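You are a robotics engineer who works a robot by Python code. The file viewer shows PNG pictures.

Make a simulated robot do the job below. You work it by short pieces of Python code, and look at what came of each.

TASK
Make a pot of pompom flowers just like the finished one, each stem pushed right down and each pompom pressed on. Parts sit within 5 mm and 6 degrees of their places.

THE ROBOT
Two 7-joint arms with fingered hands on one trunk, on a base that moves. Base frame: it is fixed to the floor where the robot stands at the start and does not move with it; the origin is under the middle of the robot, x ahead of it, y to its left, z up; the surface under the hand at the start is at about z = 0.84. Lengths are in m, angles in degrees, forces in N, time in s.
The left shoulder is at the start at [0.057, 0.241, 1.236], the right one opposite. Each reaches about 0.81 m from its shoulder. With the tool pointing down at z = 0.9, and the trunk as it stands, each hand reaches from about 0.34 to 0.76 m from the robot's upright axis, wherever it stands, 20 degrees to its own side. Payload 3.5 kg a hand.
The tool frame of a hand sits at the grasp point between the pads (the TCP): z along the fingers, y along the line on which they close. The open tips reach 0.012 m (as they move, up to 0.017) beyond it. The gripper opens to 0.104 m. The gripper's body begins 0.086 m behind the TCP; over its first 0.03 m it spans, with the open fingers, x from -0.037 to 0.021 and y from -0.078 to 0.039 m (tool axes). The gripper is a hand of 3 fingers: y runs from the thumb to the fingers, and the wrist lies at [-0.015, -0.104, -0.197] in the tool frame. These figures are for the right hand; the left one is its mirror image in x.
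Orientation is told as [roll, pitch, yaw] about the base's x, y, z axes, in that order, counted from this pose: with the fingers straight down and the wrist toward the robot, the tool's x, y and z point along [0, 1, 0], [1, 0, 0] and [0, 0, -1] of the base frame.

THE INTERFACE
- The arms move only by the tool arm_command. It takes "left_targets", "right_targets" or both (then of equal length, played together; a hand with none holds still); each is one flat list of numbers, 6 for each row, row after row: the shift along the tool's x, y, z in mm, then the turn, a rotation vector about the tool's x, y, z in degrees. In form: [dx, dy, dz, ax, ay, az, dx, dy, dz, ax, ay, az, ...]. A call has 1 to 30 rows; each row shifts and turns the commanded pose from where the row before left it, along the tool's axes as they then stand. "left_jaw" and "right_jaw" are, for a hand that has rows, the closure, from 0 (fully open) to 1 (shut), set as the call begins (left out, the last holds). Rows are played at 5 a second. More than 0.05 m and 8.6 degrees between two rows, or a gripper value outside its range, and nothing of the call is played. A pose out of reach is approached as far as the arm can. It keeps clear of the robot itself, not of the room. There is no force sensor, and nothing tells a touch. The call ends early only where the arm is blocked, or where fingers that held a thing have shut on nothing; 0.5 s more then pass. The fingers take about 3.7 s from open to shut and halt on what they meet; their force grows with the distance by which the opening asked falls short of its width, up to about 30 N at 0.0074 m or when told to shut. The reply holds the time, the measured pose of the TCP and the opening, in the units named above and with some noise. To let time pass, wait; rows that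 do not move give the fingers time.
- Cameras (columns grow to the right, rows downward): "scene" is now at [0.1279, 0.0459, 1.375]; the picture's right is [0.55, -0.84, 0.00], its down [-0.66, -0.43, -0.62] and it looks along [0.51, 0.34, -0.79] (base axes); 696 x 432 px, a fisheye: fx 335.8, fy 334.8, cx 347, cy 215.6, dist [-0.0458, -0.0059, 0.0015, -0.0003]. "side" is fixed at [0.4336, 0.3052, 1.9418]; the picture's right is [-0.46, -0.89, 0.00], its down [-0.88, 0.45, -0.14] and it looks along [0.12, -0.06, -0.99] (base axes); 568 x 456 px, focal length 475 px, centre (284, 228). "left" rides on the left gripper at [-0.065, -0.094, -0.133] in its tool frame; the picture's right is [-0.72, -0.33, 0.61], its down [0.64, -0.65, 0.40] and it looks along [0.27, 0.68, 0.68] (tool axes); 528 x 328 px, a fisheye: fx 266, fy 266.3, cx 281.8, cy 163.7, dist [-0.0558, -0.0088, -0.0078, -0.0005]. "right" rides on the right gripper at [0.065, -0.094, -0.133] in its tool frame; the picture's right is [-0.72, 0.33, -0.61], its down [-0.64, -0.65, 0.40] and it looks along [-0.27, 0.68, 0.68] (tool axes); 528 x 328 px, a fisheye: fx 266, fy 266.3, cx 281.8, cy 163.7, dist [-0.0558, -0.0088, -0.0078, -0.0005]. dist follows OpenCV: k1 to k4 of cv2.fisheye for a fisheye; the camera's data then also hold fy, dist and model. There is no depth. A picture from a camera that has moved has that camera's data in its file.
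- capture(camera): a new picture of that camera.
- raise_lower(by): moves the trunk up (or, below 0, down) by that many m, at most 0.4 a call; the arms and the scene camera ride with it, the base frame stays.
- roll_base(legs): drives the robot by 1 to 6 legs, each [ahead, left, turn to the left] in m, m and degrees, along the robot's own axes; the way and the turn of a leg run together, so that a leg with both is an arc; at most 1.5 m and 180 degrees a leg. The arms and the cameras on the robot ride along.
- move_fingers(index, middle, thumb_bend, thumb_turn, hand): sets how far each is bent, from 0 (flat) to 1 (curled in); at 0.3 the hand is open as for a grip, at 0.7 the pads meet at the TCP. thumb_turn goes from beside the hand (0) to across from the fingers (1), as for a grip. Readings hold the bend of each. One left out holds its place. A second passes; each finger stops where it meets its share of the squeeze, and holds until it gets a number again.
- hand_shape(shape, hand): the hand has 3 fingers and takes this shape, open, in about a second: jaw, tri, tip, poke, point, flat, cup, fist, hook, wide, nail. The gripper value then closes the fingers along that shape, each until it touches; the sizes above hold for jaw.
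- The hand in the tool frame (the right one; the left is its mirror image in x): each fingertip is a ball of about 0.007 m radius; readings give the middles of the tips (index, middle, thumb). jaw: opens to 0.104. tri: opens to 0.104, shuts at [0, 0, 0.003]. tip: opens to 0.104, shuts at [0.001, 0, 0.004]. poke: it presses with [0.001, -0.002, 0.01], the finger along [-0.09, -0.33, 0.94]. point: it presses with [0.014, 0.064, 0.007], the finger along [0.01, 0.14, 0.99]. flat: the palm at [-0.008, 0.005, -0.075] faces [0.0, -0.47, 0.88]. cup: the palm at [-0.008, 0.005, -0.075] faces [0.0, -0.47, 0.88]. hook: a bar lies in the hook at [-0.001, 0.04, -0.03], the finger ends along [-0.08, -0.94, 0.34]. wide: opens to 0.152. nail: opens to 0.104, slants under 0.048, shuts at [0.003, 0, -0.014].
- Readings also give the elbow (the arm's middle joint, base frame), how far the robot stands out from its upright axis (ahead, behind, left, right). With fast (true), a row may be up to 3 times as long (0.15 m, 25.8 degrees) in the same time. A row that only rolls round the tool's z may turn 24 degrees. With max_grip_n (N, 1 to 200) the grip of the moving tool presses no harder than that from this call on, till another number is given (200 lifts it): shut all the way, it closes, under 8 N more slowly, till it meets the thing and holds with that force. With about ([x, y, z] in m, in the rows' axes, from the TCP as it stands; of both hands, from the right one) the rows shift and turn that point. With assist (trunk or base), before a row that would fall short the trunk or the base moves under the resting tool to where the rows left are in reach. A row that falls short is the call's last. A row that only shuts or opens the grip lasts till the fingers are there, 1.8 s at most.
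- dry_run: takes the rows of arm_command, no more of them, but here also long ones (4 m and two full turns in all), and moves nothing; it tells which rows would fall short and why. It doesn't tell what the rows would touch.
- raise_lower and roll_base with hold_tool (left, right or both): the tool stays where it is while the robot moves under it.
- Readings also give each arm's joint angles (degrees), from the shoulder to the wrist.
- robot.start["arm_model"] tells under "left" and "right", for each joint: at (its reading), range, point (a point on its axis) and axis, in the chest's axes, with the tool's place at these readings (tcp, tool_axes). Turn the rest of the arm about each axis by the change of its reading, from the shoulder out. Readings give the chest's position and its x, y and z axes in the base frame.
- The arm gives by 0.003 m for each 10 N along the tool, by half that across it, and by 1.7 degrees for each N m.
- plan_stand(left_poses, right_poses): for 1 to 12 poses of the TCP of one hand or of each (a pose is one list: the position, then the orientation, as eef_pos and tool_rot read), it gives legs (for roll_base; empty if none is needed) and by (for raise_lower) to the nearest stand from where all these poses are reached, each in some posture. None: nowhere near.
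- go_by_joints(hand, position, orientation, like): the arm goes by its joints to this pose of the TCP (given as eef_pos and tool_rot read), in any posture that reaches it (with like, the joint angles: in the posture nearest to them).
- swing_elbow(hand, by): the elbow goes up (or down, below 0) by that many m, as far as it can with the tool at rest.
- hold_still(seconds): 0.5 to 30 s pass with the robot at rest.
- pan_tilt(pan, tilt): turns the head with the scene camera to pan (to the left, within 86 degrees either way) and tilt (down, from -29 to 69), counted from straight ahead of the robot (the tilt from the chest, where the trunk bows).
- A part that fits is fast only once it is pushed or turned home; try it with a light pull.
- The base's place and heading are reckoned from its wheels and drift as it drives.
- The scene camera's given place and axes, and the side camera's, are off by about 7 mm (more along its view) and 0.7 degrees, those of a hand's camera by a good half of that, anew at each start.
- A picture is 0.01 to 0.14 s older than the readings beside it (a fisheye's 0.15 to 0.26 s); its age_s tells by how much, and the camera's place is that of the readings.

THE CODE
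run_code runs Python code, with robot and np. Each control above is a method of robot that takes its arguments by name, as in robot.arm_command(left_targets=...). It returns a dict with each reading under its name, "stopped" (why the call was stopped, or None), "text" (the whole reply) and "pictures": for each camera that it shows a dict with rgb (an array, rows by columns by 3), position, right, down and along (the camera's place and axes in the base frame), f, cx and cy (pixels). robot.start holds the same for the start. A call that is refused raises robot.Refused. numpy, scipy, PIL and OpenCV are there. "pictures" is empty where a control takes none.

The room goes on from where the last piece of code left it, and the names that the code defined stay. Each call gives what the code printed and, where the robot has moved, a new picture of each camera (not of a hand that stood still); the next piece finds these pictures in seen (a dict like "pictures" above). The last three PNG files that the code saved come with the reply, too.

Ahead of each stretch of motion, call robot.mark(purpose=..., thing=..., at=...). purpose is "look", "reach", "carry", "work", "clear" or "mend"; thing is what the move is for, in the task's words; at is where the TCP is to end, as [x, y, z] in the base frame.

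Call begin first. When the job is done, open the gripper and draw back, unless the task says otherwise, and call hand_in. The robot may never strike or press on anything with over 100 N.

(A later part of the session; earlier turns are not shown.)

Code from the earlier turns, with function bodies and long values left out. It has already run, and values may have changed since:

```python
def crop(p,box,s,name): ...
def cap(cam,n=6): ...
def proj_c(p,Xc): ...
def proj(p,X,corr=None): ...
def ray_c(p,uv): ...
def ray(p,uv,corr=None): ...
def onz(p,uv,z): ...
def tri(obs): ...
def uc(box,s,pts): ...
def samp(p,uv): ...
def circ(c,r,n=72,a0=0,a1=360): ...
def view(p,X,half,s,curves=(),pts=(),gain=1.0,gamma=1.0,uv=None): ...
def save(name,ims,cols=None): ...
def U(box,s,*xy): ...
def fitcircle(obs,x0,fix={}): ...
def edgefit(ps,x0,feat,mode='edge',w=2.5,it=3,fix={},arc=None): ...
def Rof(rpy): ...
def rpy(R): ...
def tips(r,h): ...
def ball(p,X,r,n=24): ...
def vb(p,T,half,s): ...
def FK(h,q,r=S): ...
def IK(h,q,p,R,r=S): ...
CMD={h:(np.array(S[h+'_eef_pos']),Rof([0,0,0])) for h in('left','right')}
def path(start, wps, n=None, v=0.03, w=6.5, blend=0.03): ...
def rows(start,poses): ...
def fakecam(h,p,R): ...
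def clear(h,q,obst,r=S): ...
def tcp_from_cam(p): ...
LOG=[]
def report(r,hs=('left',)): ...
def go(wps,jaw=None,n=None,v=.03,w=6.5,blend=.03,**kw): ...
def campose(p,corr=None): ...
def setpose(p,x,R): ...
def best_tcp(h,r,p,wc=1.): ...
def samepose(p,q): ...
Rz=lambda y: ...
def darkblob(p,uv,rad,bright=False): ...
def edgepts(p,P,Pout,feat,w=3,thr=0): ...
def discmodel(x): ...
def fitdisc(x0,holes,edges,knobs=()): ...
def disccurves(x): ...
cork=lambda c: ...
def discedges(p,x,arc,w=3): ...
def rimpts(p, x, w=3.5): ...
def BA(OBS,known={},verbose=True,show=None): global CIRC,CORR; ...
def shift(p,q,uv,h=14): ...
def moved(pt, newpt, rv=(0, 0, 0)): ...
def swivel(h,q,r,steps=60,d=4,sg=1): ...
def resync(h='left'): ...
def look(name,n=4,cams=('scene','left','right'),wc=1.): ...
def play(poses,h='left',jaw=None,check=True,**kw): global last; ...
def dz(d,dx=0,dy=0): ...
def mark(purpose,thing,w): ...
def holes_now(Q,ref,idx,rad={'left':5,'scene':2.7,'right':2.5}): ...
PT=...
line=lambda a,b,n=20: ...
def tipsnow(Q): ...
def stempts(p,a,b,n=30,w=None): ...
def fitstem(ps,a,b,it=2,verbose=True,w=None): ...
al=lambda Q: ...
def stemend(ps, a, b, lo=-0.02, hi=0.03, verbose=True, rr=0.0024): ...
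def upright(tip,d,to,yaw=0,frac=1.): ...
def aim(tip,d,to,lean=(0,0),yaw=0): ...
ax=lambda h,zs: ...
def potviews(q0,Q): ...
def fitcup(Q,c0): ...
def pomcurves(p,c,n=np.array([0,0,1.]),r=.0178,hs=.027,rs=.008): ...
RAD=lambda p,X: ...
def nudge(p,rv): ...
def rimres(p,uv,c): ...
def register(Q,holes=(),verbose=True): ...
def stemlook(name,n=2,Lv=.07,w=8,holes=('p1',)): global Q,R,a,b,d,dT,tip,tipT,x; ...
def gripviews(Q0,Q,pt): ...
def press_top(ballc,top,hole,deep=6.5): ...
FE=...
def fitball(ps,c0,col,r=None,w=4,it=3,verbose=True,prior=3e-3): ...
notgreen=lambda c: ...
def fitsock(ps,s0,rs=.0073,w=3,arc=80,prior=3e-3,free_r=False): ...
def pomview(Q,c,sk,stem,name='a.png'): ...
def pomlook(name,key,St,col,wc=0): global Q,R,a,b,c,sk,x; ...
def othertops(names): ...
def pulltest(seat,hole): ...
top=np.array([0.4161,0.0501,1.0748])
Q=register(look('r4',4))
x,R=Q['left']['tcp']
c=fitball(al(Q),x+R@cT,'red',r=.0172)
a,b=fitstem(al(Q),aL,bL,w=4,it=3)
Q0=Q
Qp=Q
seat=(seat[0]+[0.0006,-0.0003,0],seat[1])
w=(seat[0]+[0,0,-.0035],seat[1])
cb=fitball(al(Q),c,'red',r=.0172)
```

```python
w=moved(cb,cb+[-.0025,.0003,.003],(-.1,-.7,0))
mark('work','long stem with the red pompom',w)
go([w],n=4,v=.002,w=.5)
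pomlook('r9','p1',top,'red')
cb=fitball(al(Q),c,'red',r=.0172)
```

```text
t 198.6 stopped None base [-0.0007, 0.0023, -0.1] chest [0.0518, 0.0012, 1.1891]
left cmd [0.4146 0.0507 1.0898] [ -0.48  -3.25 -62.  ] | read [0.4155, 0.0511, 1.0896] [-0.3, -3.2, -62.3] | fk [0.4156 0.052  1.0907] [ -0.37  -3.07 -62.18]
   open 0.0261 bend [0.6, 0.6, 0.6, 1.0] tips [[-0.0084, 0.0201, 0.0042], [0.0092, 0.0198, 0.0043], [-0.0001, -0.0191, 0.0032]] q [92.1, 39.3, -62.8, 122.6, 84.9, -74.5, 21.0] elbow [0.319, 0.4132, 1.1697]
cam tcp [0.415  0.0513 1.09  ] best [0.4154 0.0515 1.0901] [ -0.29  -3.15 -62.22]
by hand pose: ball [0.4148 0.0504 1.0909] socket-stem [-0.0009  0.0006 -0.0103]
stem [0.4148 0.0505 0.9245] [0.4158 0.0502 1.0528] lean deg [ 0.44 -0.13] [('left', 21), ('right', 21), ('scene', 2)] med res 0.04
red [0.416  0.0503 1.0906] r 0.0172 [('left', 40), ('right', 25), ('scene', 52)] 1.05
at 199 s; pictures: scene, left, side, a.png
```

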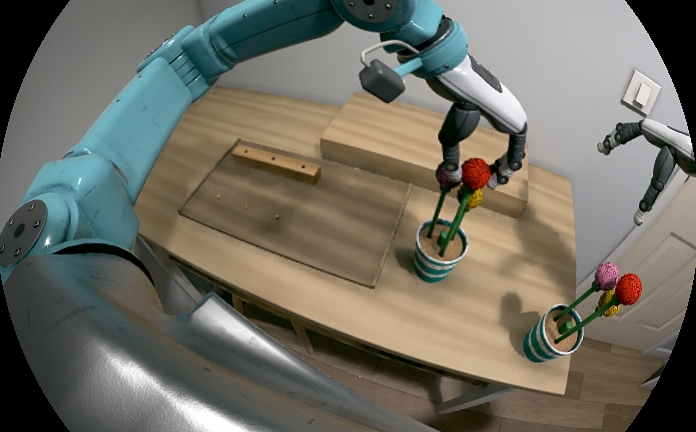

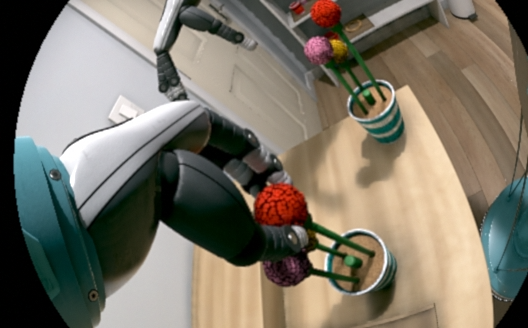

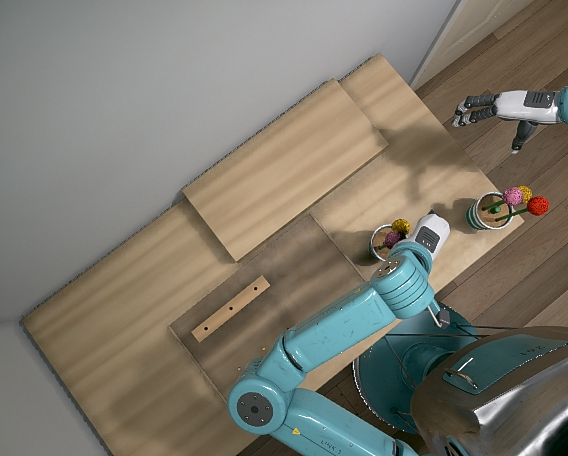

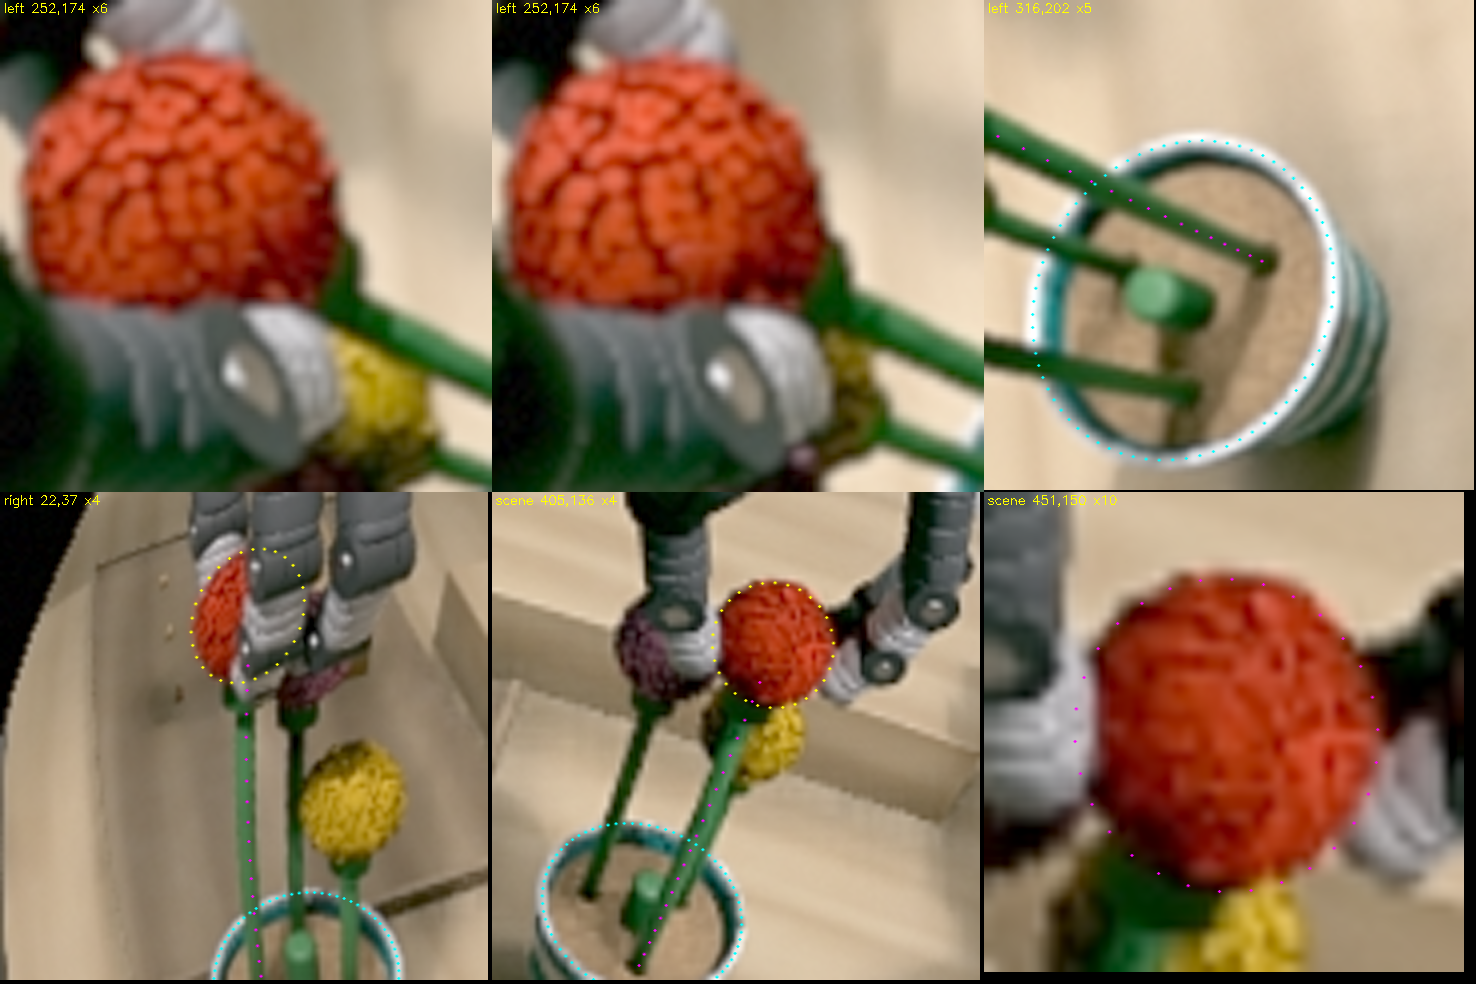

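```python
w=dz(.0003,-.0005,0)
mark('clear','red pompom',w)
play([w,w,w],jaw=.55)
pomlook('r10','p1',top,'red')
cb=fitball(al(Q),cb,'red',r=.0172)
print(R.T@(cb-x))
```

```text
t 200.4 stopped None base [-0.0007, 0.0023, -0.1] chest [0.0518, 0.0012, 1.1892]
left cmd [0.4141 0.0507 1.0901] [ -0.48  -3.25 -62.  ] | read [0.4153, 0.051, 1.0893] [-0.4, -3.0, -62.2] | fk [0.4156 0.052  1.0908] [ -0.37  -3.07 -62.18]
   open 0.0455 bend [0.52, 0.52, 0.52, 1.0] tips [[-0.0095, 0.0298, 0.0038], [0.0089, 0.0308, 0.0038], [0.0014, -0.0306, 0.0022]] q [92.1, 39.3, -62.8, 122.6, 84.9, -74.5, 21.0] elbow [0.319, 0.4132, 1.1697]
cam tcp [0.4149 0.0512 1.0897] best [0.4152 0.0514 1.0899] [ -0.35  -3.07 -62.19]
by hand pose: ball [0.4147 0.0503 1.0908] socket-stem [-0.001   0.0005 -0.0104]
stem [0.4147 0.0505 0.9245] [0.4146 0.0505 1.0528] lean deg [-0.06  0.  ] [('left', 23), ('right', 21), ('scene', 3)] med res 0.05
red [0.4145 0.0507 1.0907] r 0.0172 [('left', 54), ('right', 31), ('scene', 60)] 1.01
[-0.001   0.0003 -0.0007]
at 200 s; pictures: scene, left, side, a.png
```

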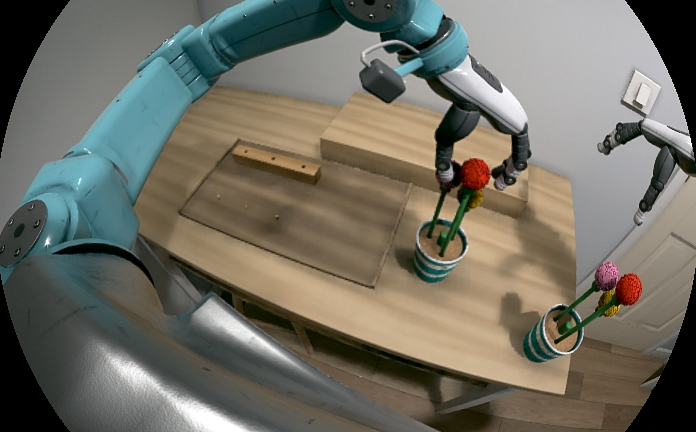

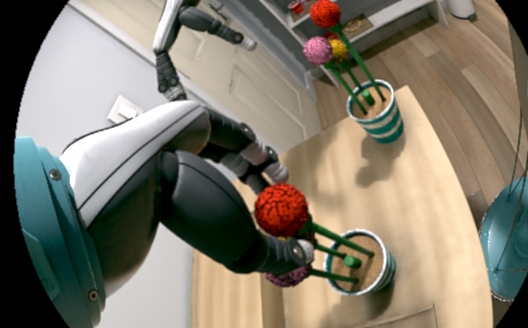

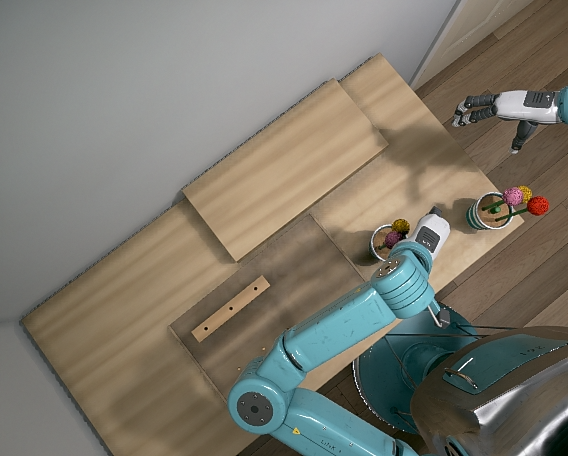

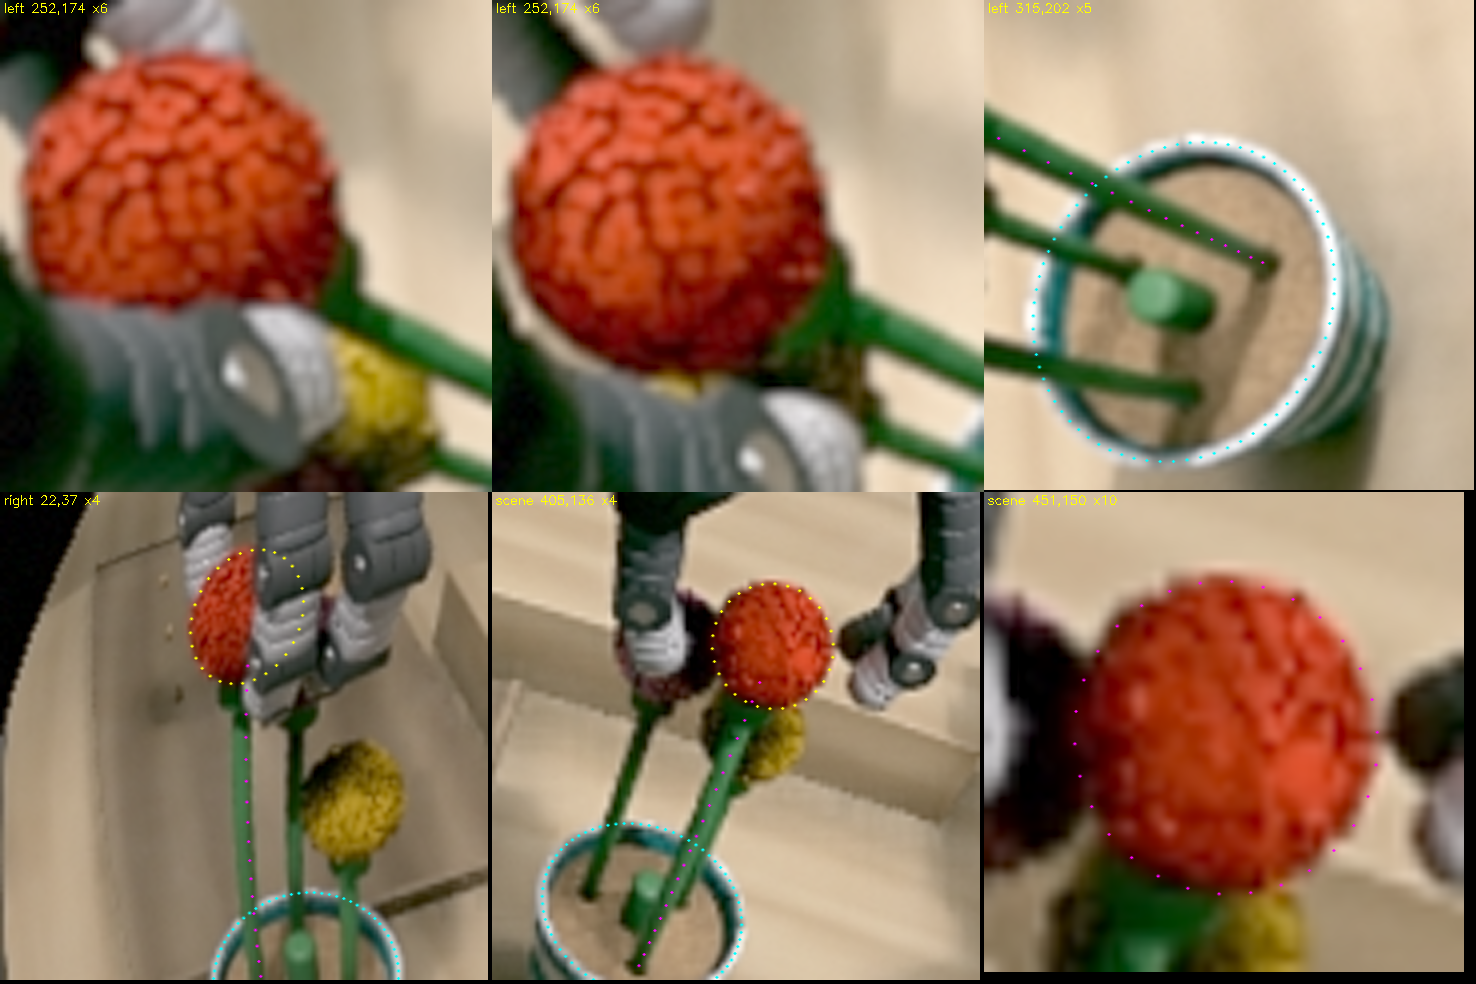

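```python
p,Rq=CMD['left']; e=np.array([.41,.22,1.165])
mark('clear','pot of pompom flowers',e)
go([(p+[0,0,.04],Rq),(p+[0,0,.072],Rq),(e,Rz(-55))],jaw=0,v=.025,blend=.03)
Q=register(look('r11',5))
sd=cap('side',3)
B={}
for col,c0,st in(('red',cb,(a,b)),('pink',[.435,.080,1.057],([.4353,.0809,.9245],[.435,.080,1.02])),('yel',[.4526,.0484,1.021],([.4527,.0485,.9245],[.4526,.0484,.985]))):
    try:
        B[col]=fitball(al(Q),np.array(c0),col,r=.0172); fitstem(al(Q),*st,w=4,it=3)
    except Exception as ex: print(col,repr(ex),FE.keys())
save('a.png',[view(Q[k],np.array([.43,.06,.99]),75,4,[ball(Q[k],B[cc],.0173,30) for cc in B],gamma=.7) for k in('left','right','scene')]+[view(Q['scene'],np.array([.392,-.178,.99]),75,4,gamma=.7)],2)
```

```text
t 203.9 stopped None base [-0.0007, 0.0023, -0.1] chest [0.0508, 0.0002, 1.1875]
left cmd [0.41  0.22  1.165] [  0.   0. -55.] | read [0.4098, 0.2199, 1.164] [-0.1, -0.1, -55.0] | fk [0.4097 0.22   1.164 ] [ -0.03  -0.13 -55.24]
   open 0.1018 bend [0.3, 0.3, 0.32, 0.97] tips [[-0.0096, 0.0589, 0.0029], [0.0089, 0.0594, 0.0039], [-0.0003, -0.0605, 0.0023]] q [97.2, 63.1, -51.0, 117.9, 106.5, -86.3, 4.5] elbow [0.2306, 0.4991, 1.2003]
cam tcp [0.4104 0.2214 1.1636] best [0.41   0.2203 1.1641] [ -0.02  -0.07 -55.08]
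  reg left [-0.28  0.37] 26 0.06 []
  reg right [-0.31  0.06] 40 0.07 []
  reg scene [-0.05  0.27] 36 0.09 []
red [0.4146 0.0507 1.0911] r 0.0172 [('left', 60), ('right', 59), ('scene', 60)] 0.73
stem [0.4145 0.0504 0.9245] [0.4146 0.05   1.0528] lean deg [ 0.03 -0.21] [('left', 21), ('right', 25), ('scene', 3)] med res 0.04
pink [0.4354 0.0808 1.0563] r 0.0172 [('left', 60), ('right', 48), ('scene', 54)] 0.87
stem [0.435  0.0806 0.9245] [0.4352 0.0809 1.02  ] lean deg [0.09 0.22] [('left', 2), ('right', 24), ('scene', 21)] med res 0.05
yel [0.4517 0.0477 1.0208] r 0.0172 [('left', 11), ('right', 59), ('scene', 45)] 1.05
stem [0.4523 0.0486 0.9245] [0.4521 0.0485 0.985 ] lean deg [-0.15 -0.09] [('right', 15)] med res 0.0
at 204 s; pictures: scene, left, side, a.png
```

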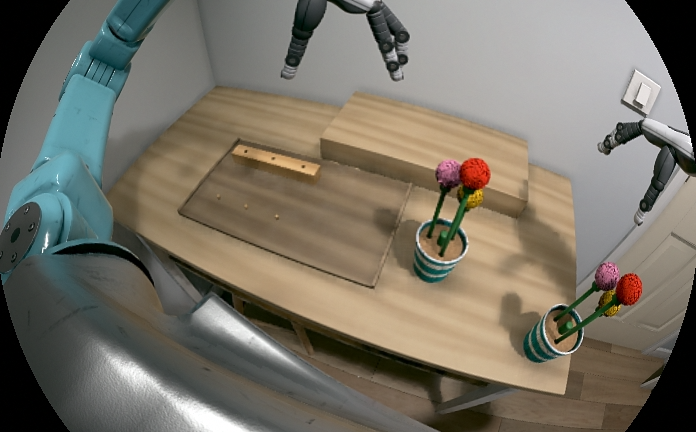

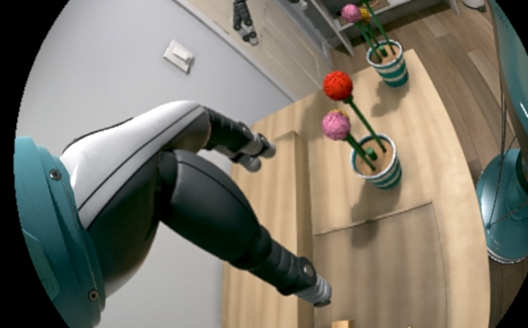

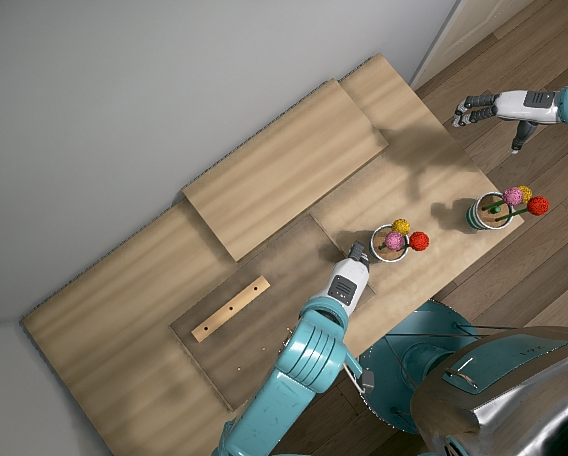

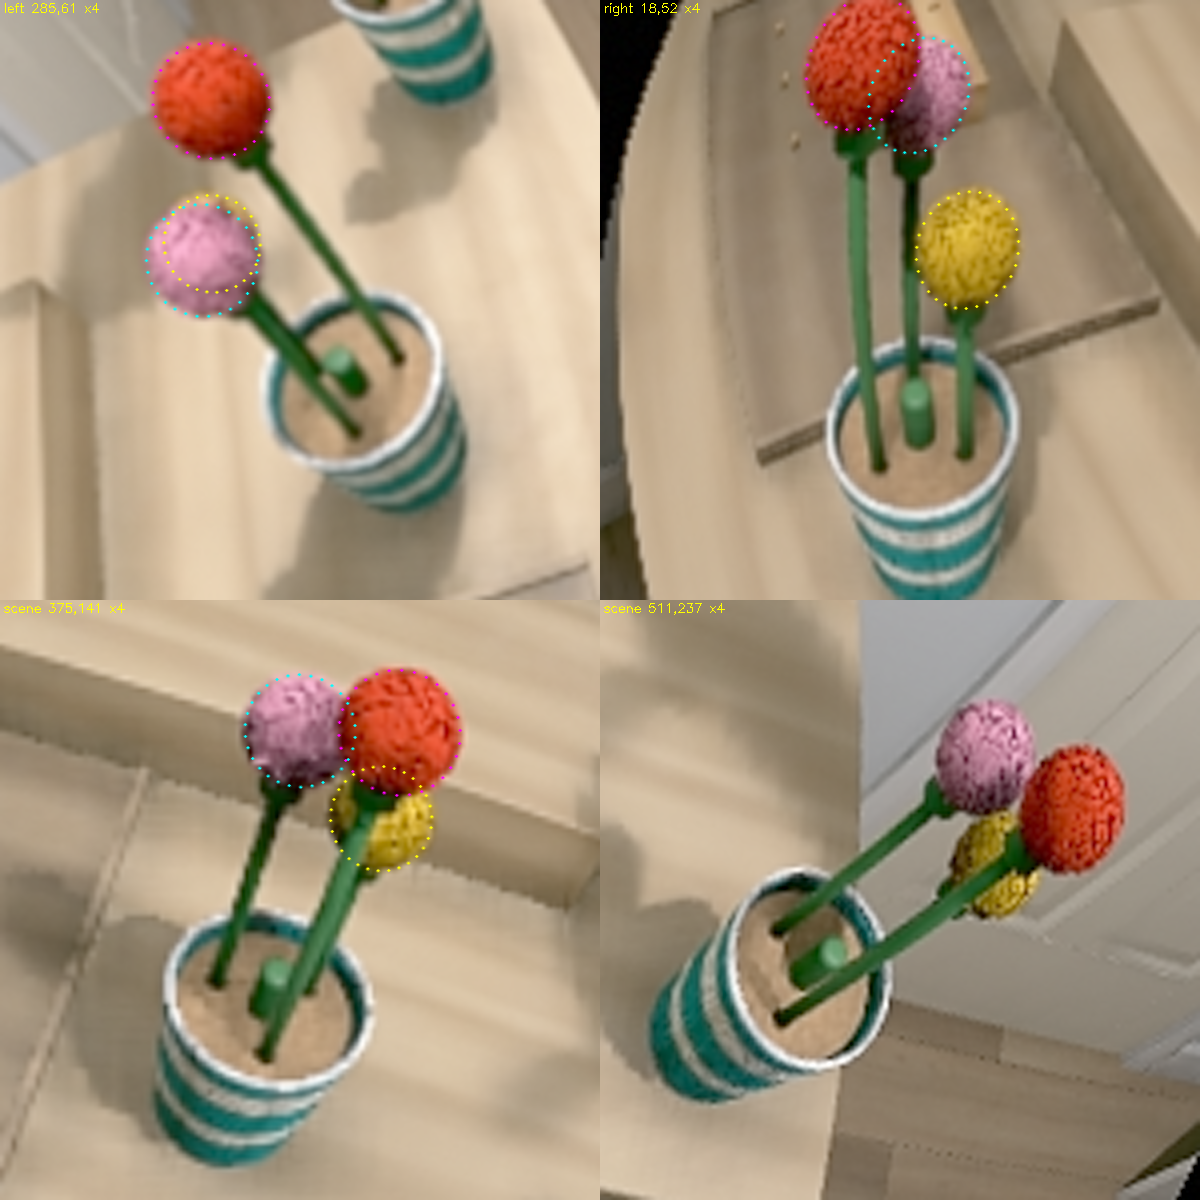

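```python
for i,(cm,r) in enumerate(LOG):
    d=np.array(r['left_eef_pos'])-cm[0]
    if np.linalg.norm(d)<.03 and np.linalg.norm(cm[0][:2]-[.434,.058])<.09: print(i,r['clock'],cm[0].round(4),'lag mm',(d*1000).round(1),r.get('left_shape'),r['left_opening'])
M={}
for col,k in(('red','Fred'),('pink','Fpink'),('yel','Fyel')):
    M[col]=fitball([Q0['left'],Qp['left'],Q['scene'],sd],PT[k],col,r=.0172)
for nm,D in(('ours',B),('model',M)):
    cen=np.mean([D[k] for k in D],0)
    print(nm,cen[:2].round(4),[(k,round(D[k][2],4),round(np.linalg.norm((D[k]-cen)[:2]),4),round(np.degrees(np.arctan2(*(D[k]-cen)[1::-1])),1)) for k in D])
save('a.png',[view(sd,np.array([.43,.06,.98]),45,7,gamma=.7),view(sd,np.array([.392,-.178,.98]),45,7,gamma=.7),view(Q['scene'],np.array([.434,.058,.895]),40,8,gamma=.7),view(Q['scene'],np.array([.392,-.178,.895]),40,8,gamma=.7)],2)
```

```text
3 14.2 [0.4226 0.0636 0.9877] lag mm [ 1.  -0.2  0.4] jaw 0.005
4 15.7 [0.4216 0.0621 0.934 ] lag mm [ 0.5  0.5 25.4] jaw 0.0042
5 19.0 [0.4239 0.0619 0.9337] lag mm [-2.2 -2.4  1.8] jaw 0.0048
6 20.2 [0.4239 0.0619 0.9287] lag mm [-0.1 -2.9  4.5] jaw 0.0051
7 22.6 [0.426 0.075 0.99 ] lag mm [-0.5 -0.7 -0.7] jaw 0.0292
12 50.3 [0.4349 0.0486 1.055 ] lag mm [-1.6  0.  -0.4] tri 0.0001
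13 52.8 [0.4385 0.0583 1.0327] lag mm [-1.1 -0.2 -1.2] tri 0.0001
14 54.4 [0.4393 0.0599 1.0202] lag mm [-0.8  0.4 -1.7] tri 0.0001
15 56.2 [0.4388 0.0516 1.0012] lag mm [-0.6 -1.2 -0.9] tri 0.0001
16 57.3 [0.4398 0.0516 0.9942] lag mm [-1.9 -0.   0.9] tri 0.0001
17 61.4 [0.4455 0.0525 0.9917] lag mm [-0.2  1.4 -0.3] fingers 0.0196
18 65.8 [0.447 0.056 1.032] lag mm [-0.6  0.7 -2.3] fingers 0.0312
19 67.4 [0.4459 0.0694 1.0175] lag mm [-2.5 -0.9  0.7] fingers 0.0312
20 69.4 [0.4519 0.0728 1.008 ] lag mm [ 0.3 -2.7  7.7] fingers 0.0293
21 71.3 [0.452 0.085 1.06 ] lag mm [-2.1  0.  -1.5] fingers 0.0301
26 90.6 [0.4351 0.1045 1.09  ] lag mm [ 0.7  0.  -0.9] tip 0.0028
27 92.1 [0.4382 0.0774 1.0664] lag mm [-0.8 -0.4 -1.5] tip 0.0028
28 94.1 [0.4385 0.0777 1.0364] lag mm [-0.  -0.3  0.4] tip 0.0045
29 96.2 [0.4385 0.0783 1.0229] lag mm [0.8 0.2 0.2] tip 0.0015
30 98.8 [0.4421 0.1014 1.059 ] lag mm [ 1.  -2.1 -0.6] tip 0.029
31 101.3 [0.4333 0.1024 1.0472] lag mm [-0.2 -2.   4.6] tip 0.0279
36 114.8 [0.3957 0.0507 1.128 ] lag mm [1.2 0.2 0.7] tip 0.0047
37 116.1 [0.4149 0.0518 1.0985] lag mm [-0.   0.  -1.3] tip 0.0047
38 118.3 [0.4146 0.0521 1.063 ] lag mm [0.1 0.9 1.8] tip 0.0043
39 122.1 [0.4109 0.0721 1.0935] lag mm [-1.2  1.3  1.2] tip 0.0307
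40 124.0 [0.4097 0.074  1.0805] lag mm [ 0.4 -1.2  4.6] tip 0.0294
41 126.2 [0.408 0.11  1.13 ] lag mm [1.  0.3 1. ] tip 0.0309
46 139.9 [0.468 0.085 1.118] lag mm [1.5 0.4 0.1] tri 0.0231
47 143.1 [0.4511 0.0462 1.0372] lag mm [-1.   0.2  0.6] tri 0.0239
48 144.7 [0.4522 0.0456 1.0247] lag mm [ 0.4  0.3 -0. ] tri 0.0238
49 146.0 [0.452  0.0453 1.0177] lag mm [-0.9 -1.2  2.5] tri 0.0239
50 146.9 [0.4522 0.0457 1.0149] lag mm [-0.5 -0.8  4.8] tri 0.0242
51 148.0 [0.4519 0.045  1.0245] lag mm [ 0.5  0.1 -1.1] tri 0.0239
52 149.6 [0.4549 0.045  1.0345] lag mm [-0.8 -0.5  0.7] tri 0.0239
53 151.2 [0.4532 0.046  1.017 ] lag mm [-0.7  0.2  2.4] tri 0.0247
54 152.5 [0.4532 0.0457 1.0205] lag mm [-0.7  0.3 -0.9] tri 0.0426
57 164.4 [0.437 0.08  1.107] lag mm [-0.1  0.3 -1.3] tri 0.0259
58 166.1 [0.4374 0.0805 1.0715] lag mm [1.3 1.3 1.1] tri 0.0259
59 167.6 [0.4378 0.0808 1.059 ] lag mm [ 0.4  0.4 -0.3] tri 0.0259
60 169.5 [0.4378 0.0818 1.0492] lag mm [ 0.4 -1.6  3.9] tri 0.027
61 171.1 [0.4408 0.081  1.0675] lag mm [0.7 0.5 0.9] tri 0.0269
62 172.9 [0.4372 0.0818 1.051 ] lag mm [ 0.2 -1.   3.7] tri 0.027
63 174.2 [0.4372 0.0813 1.0545] lag mm [ 0.1 -0.5  0.2] tri 0.0439
67 189.3 [0.4162 0.0504 1.1384] lag mm [ 0.6  0.6 -0.7] tri 0.0265
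68 191.1 [0.4159 0.0503 1.1077] lag mm [ 0.   0.3 -0.9] tri 0.0265
69 192.5 [0.4165 0.0504 1.0952] lag mm [ 0.1  1.1 -1.7] tri 0.0265
70 194.0 [0.4165 0.0504 1.0858] lag mm [ 1.6 -0.3  3. ] tri 0.0266
71 195.5 [0.42   0.0507 1.1038] lag mm [ 1.2  0.7 -1.6] tri 0.0259
72 197.5 [0.4171 0.0504 1.0868] lag mm [ 0.7 -0.3  1.8] tri 0.0261
73 198.6 [0.4146 0.0507 1.0898] lag mm [ 0.9  0.4 -0.2] tri 0.0261
74 200.4 [0.4141 0.0507 1.0901] lag mm [ 1.2  0.3 -0.8] tri 0.0455
red [ 0.3717 -0.1751  1.0915] r 0.0172 [('left', 58), ('left', 51), ('scene', 58), ('side', 56)] 1.09
pink [ 0.4056 -0.1616  1.0577] r 0.0172 [('left', 50), ('left', 54), ('scene', 52), ('side', 52)] 1.12
yel [ 0.3997 -0.1983  1.0201] r 0.0172 [('left', 42), ('left', 38), ('scene', 42), ('side', 33)] 1.45
ours [0.4339 0.0597] [('red', np.float64(1.0911), np.float64(0.0213), np.float64(-154.9)), ('pink', np.float64(1.0563), np.float64(0.0211), np.float64(86.0)), ('yel', np.float64(1.0208), np.float64(0.0215), np.float64(-34.0))]
model [ 0.3923 -0.1783] [('red', np.float64(1.0915), np.float64(0.0209), np.float64(171.0)), ('pink', np.float64(1.0577), np.float64(0.0213), np.float64(51.7)), ('yel', np.float64(1.0201), np.float64(0.0213), np.float64(-69.7))]
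at 204 s; pictures: a.png
```

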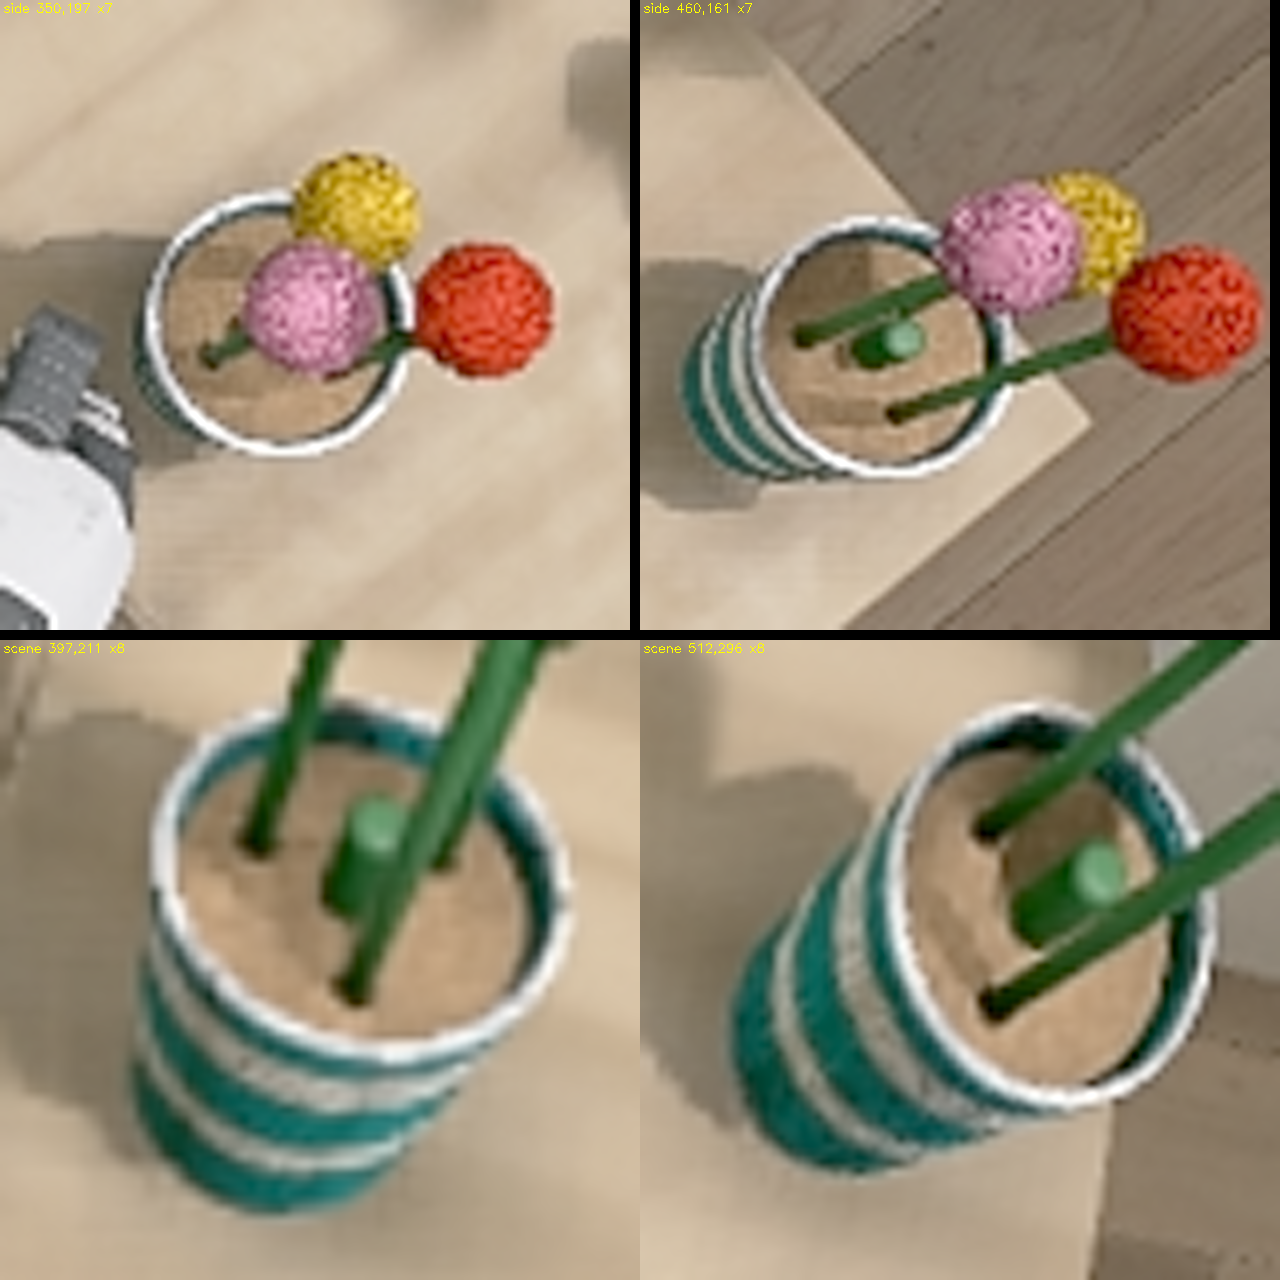

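Request:
hand_in()

```text
Handed in.
```

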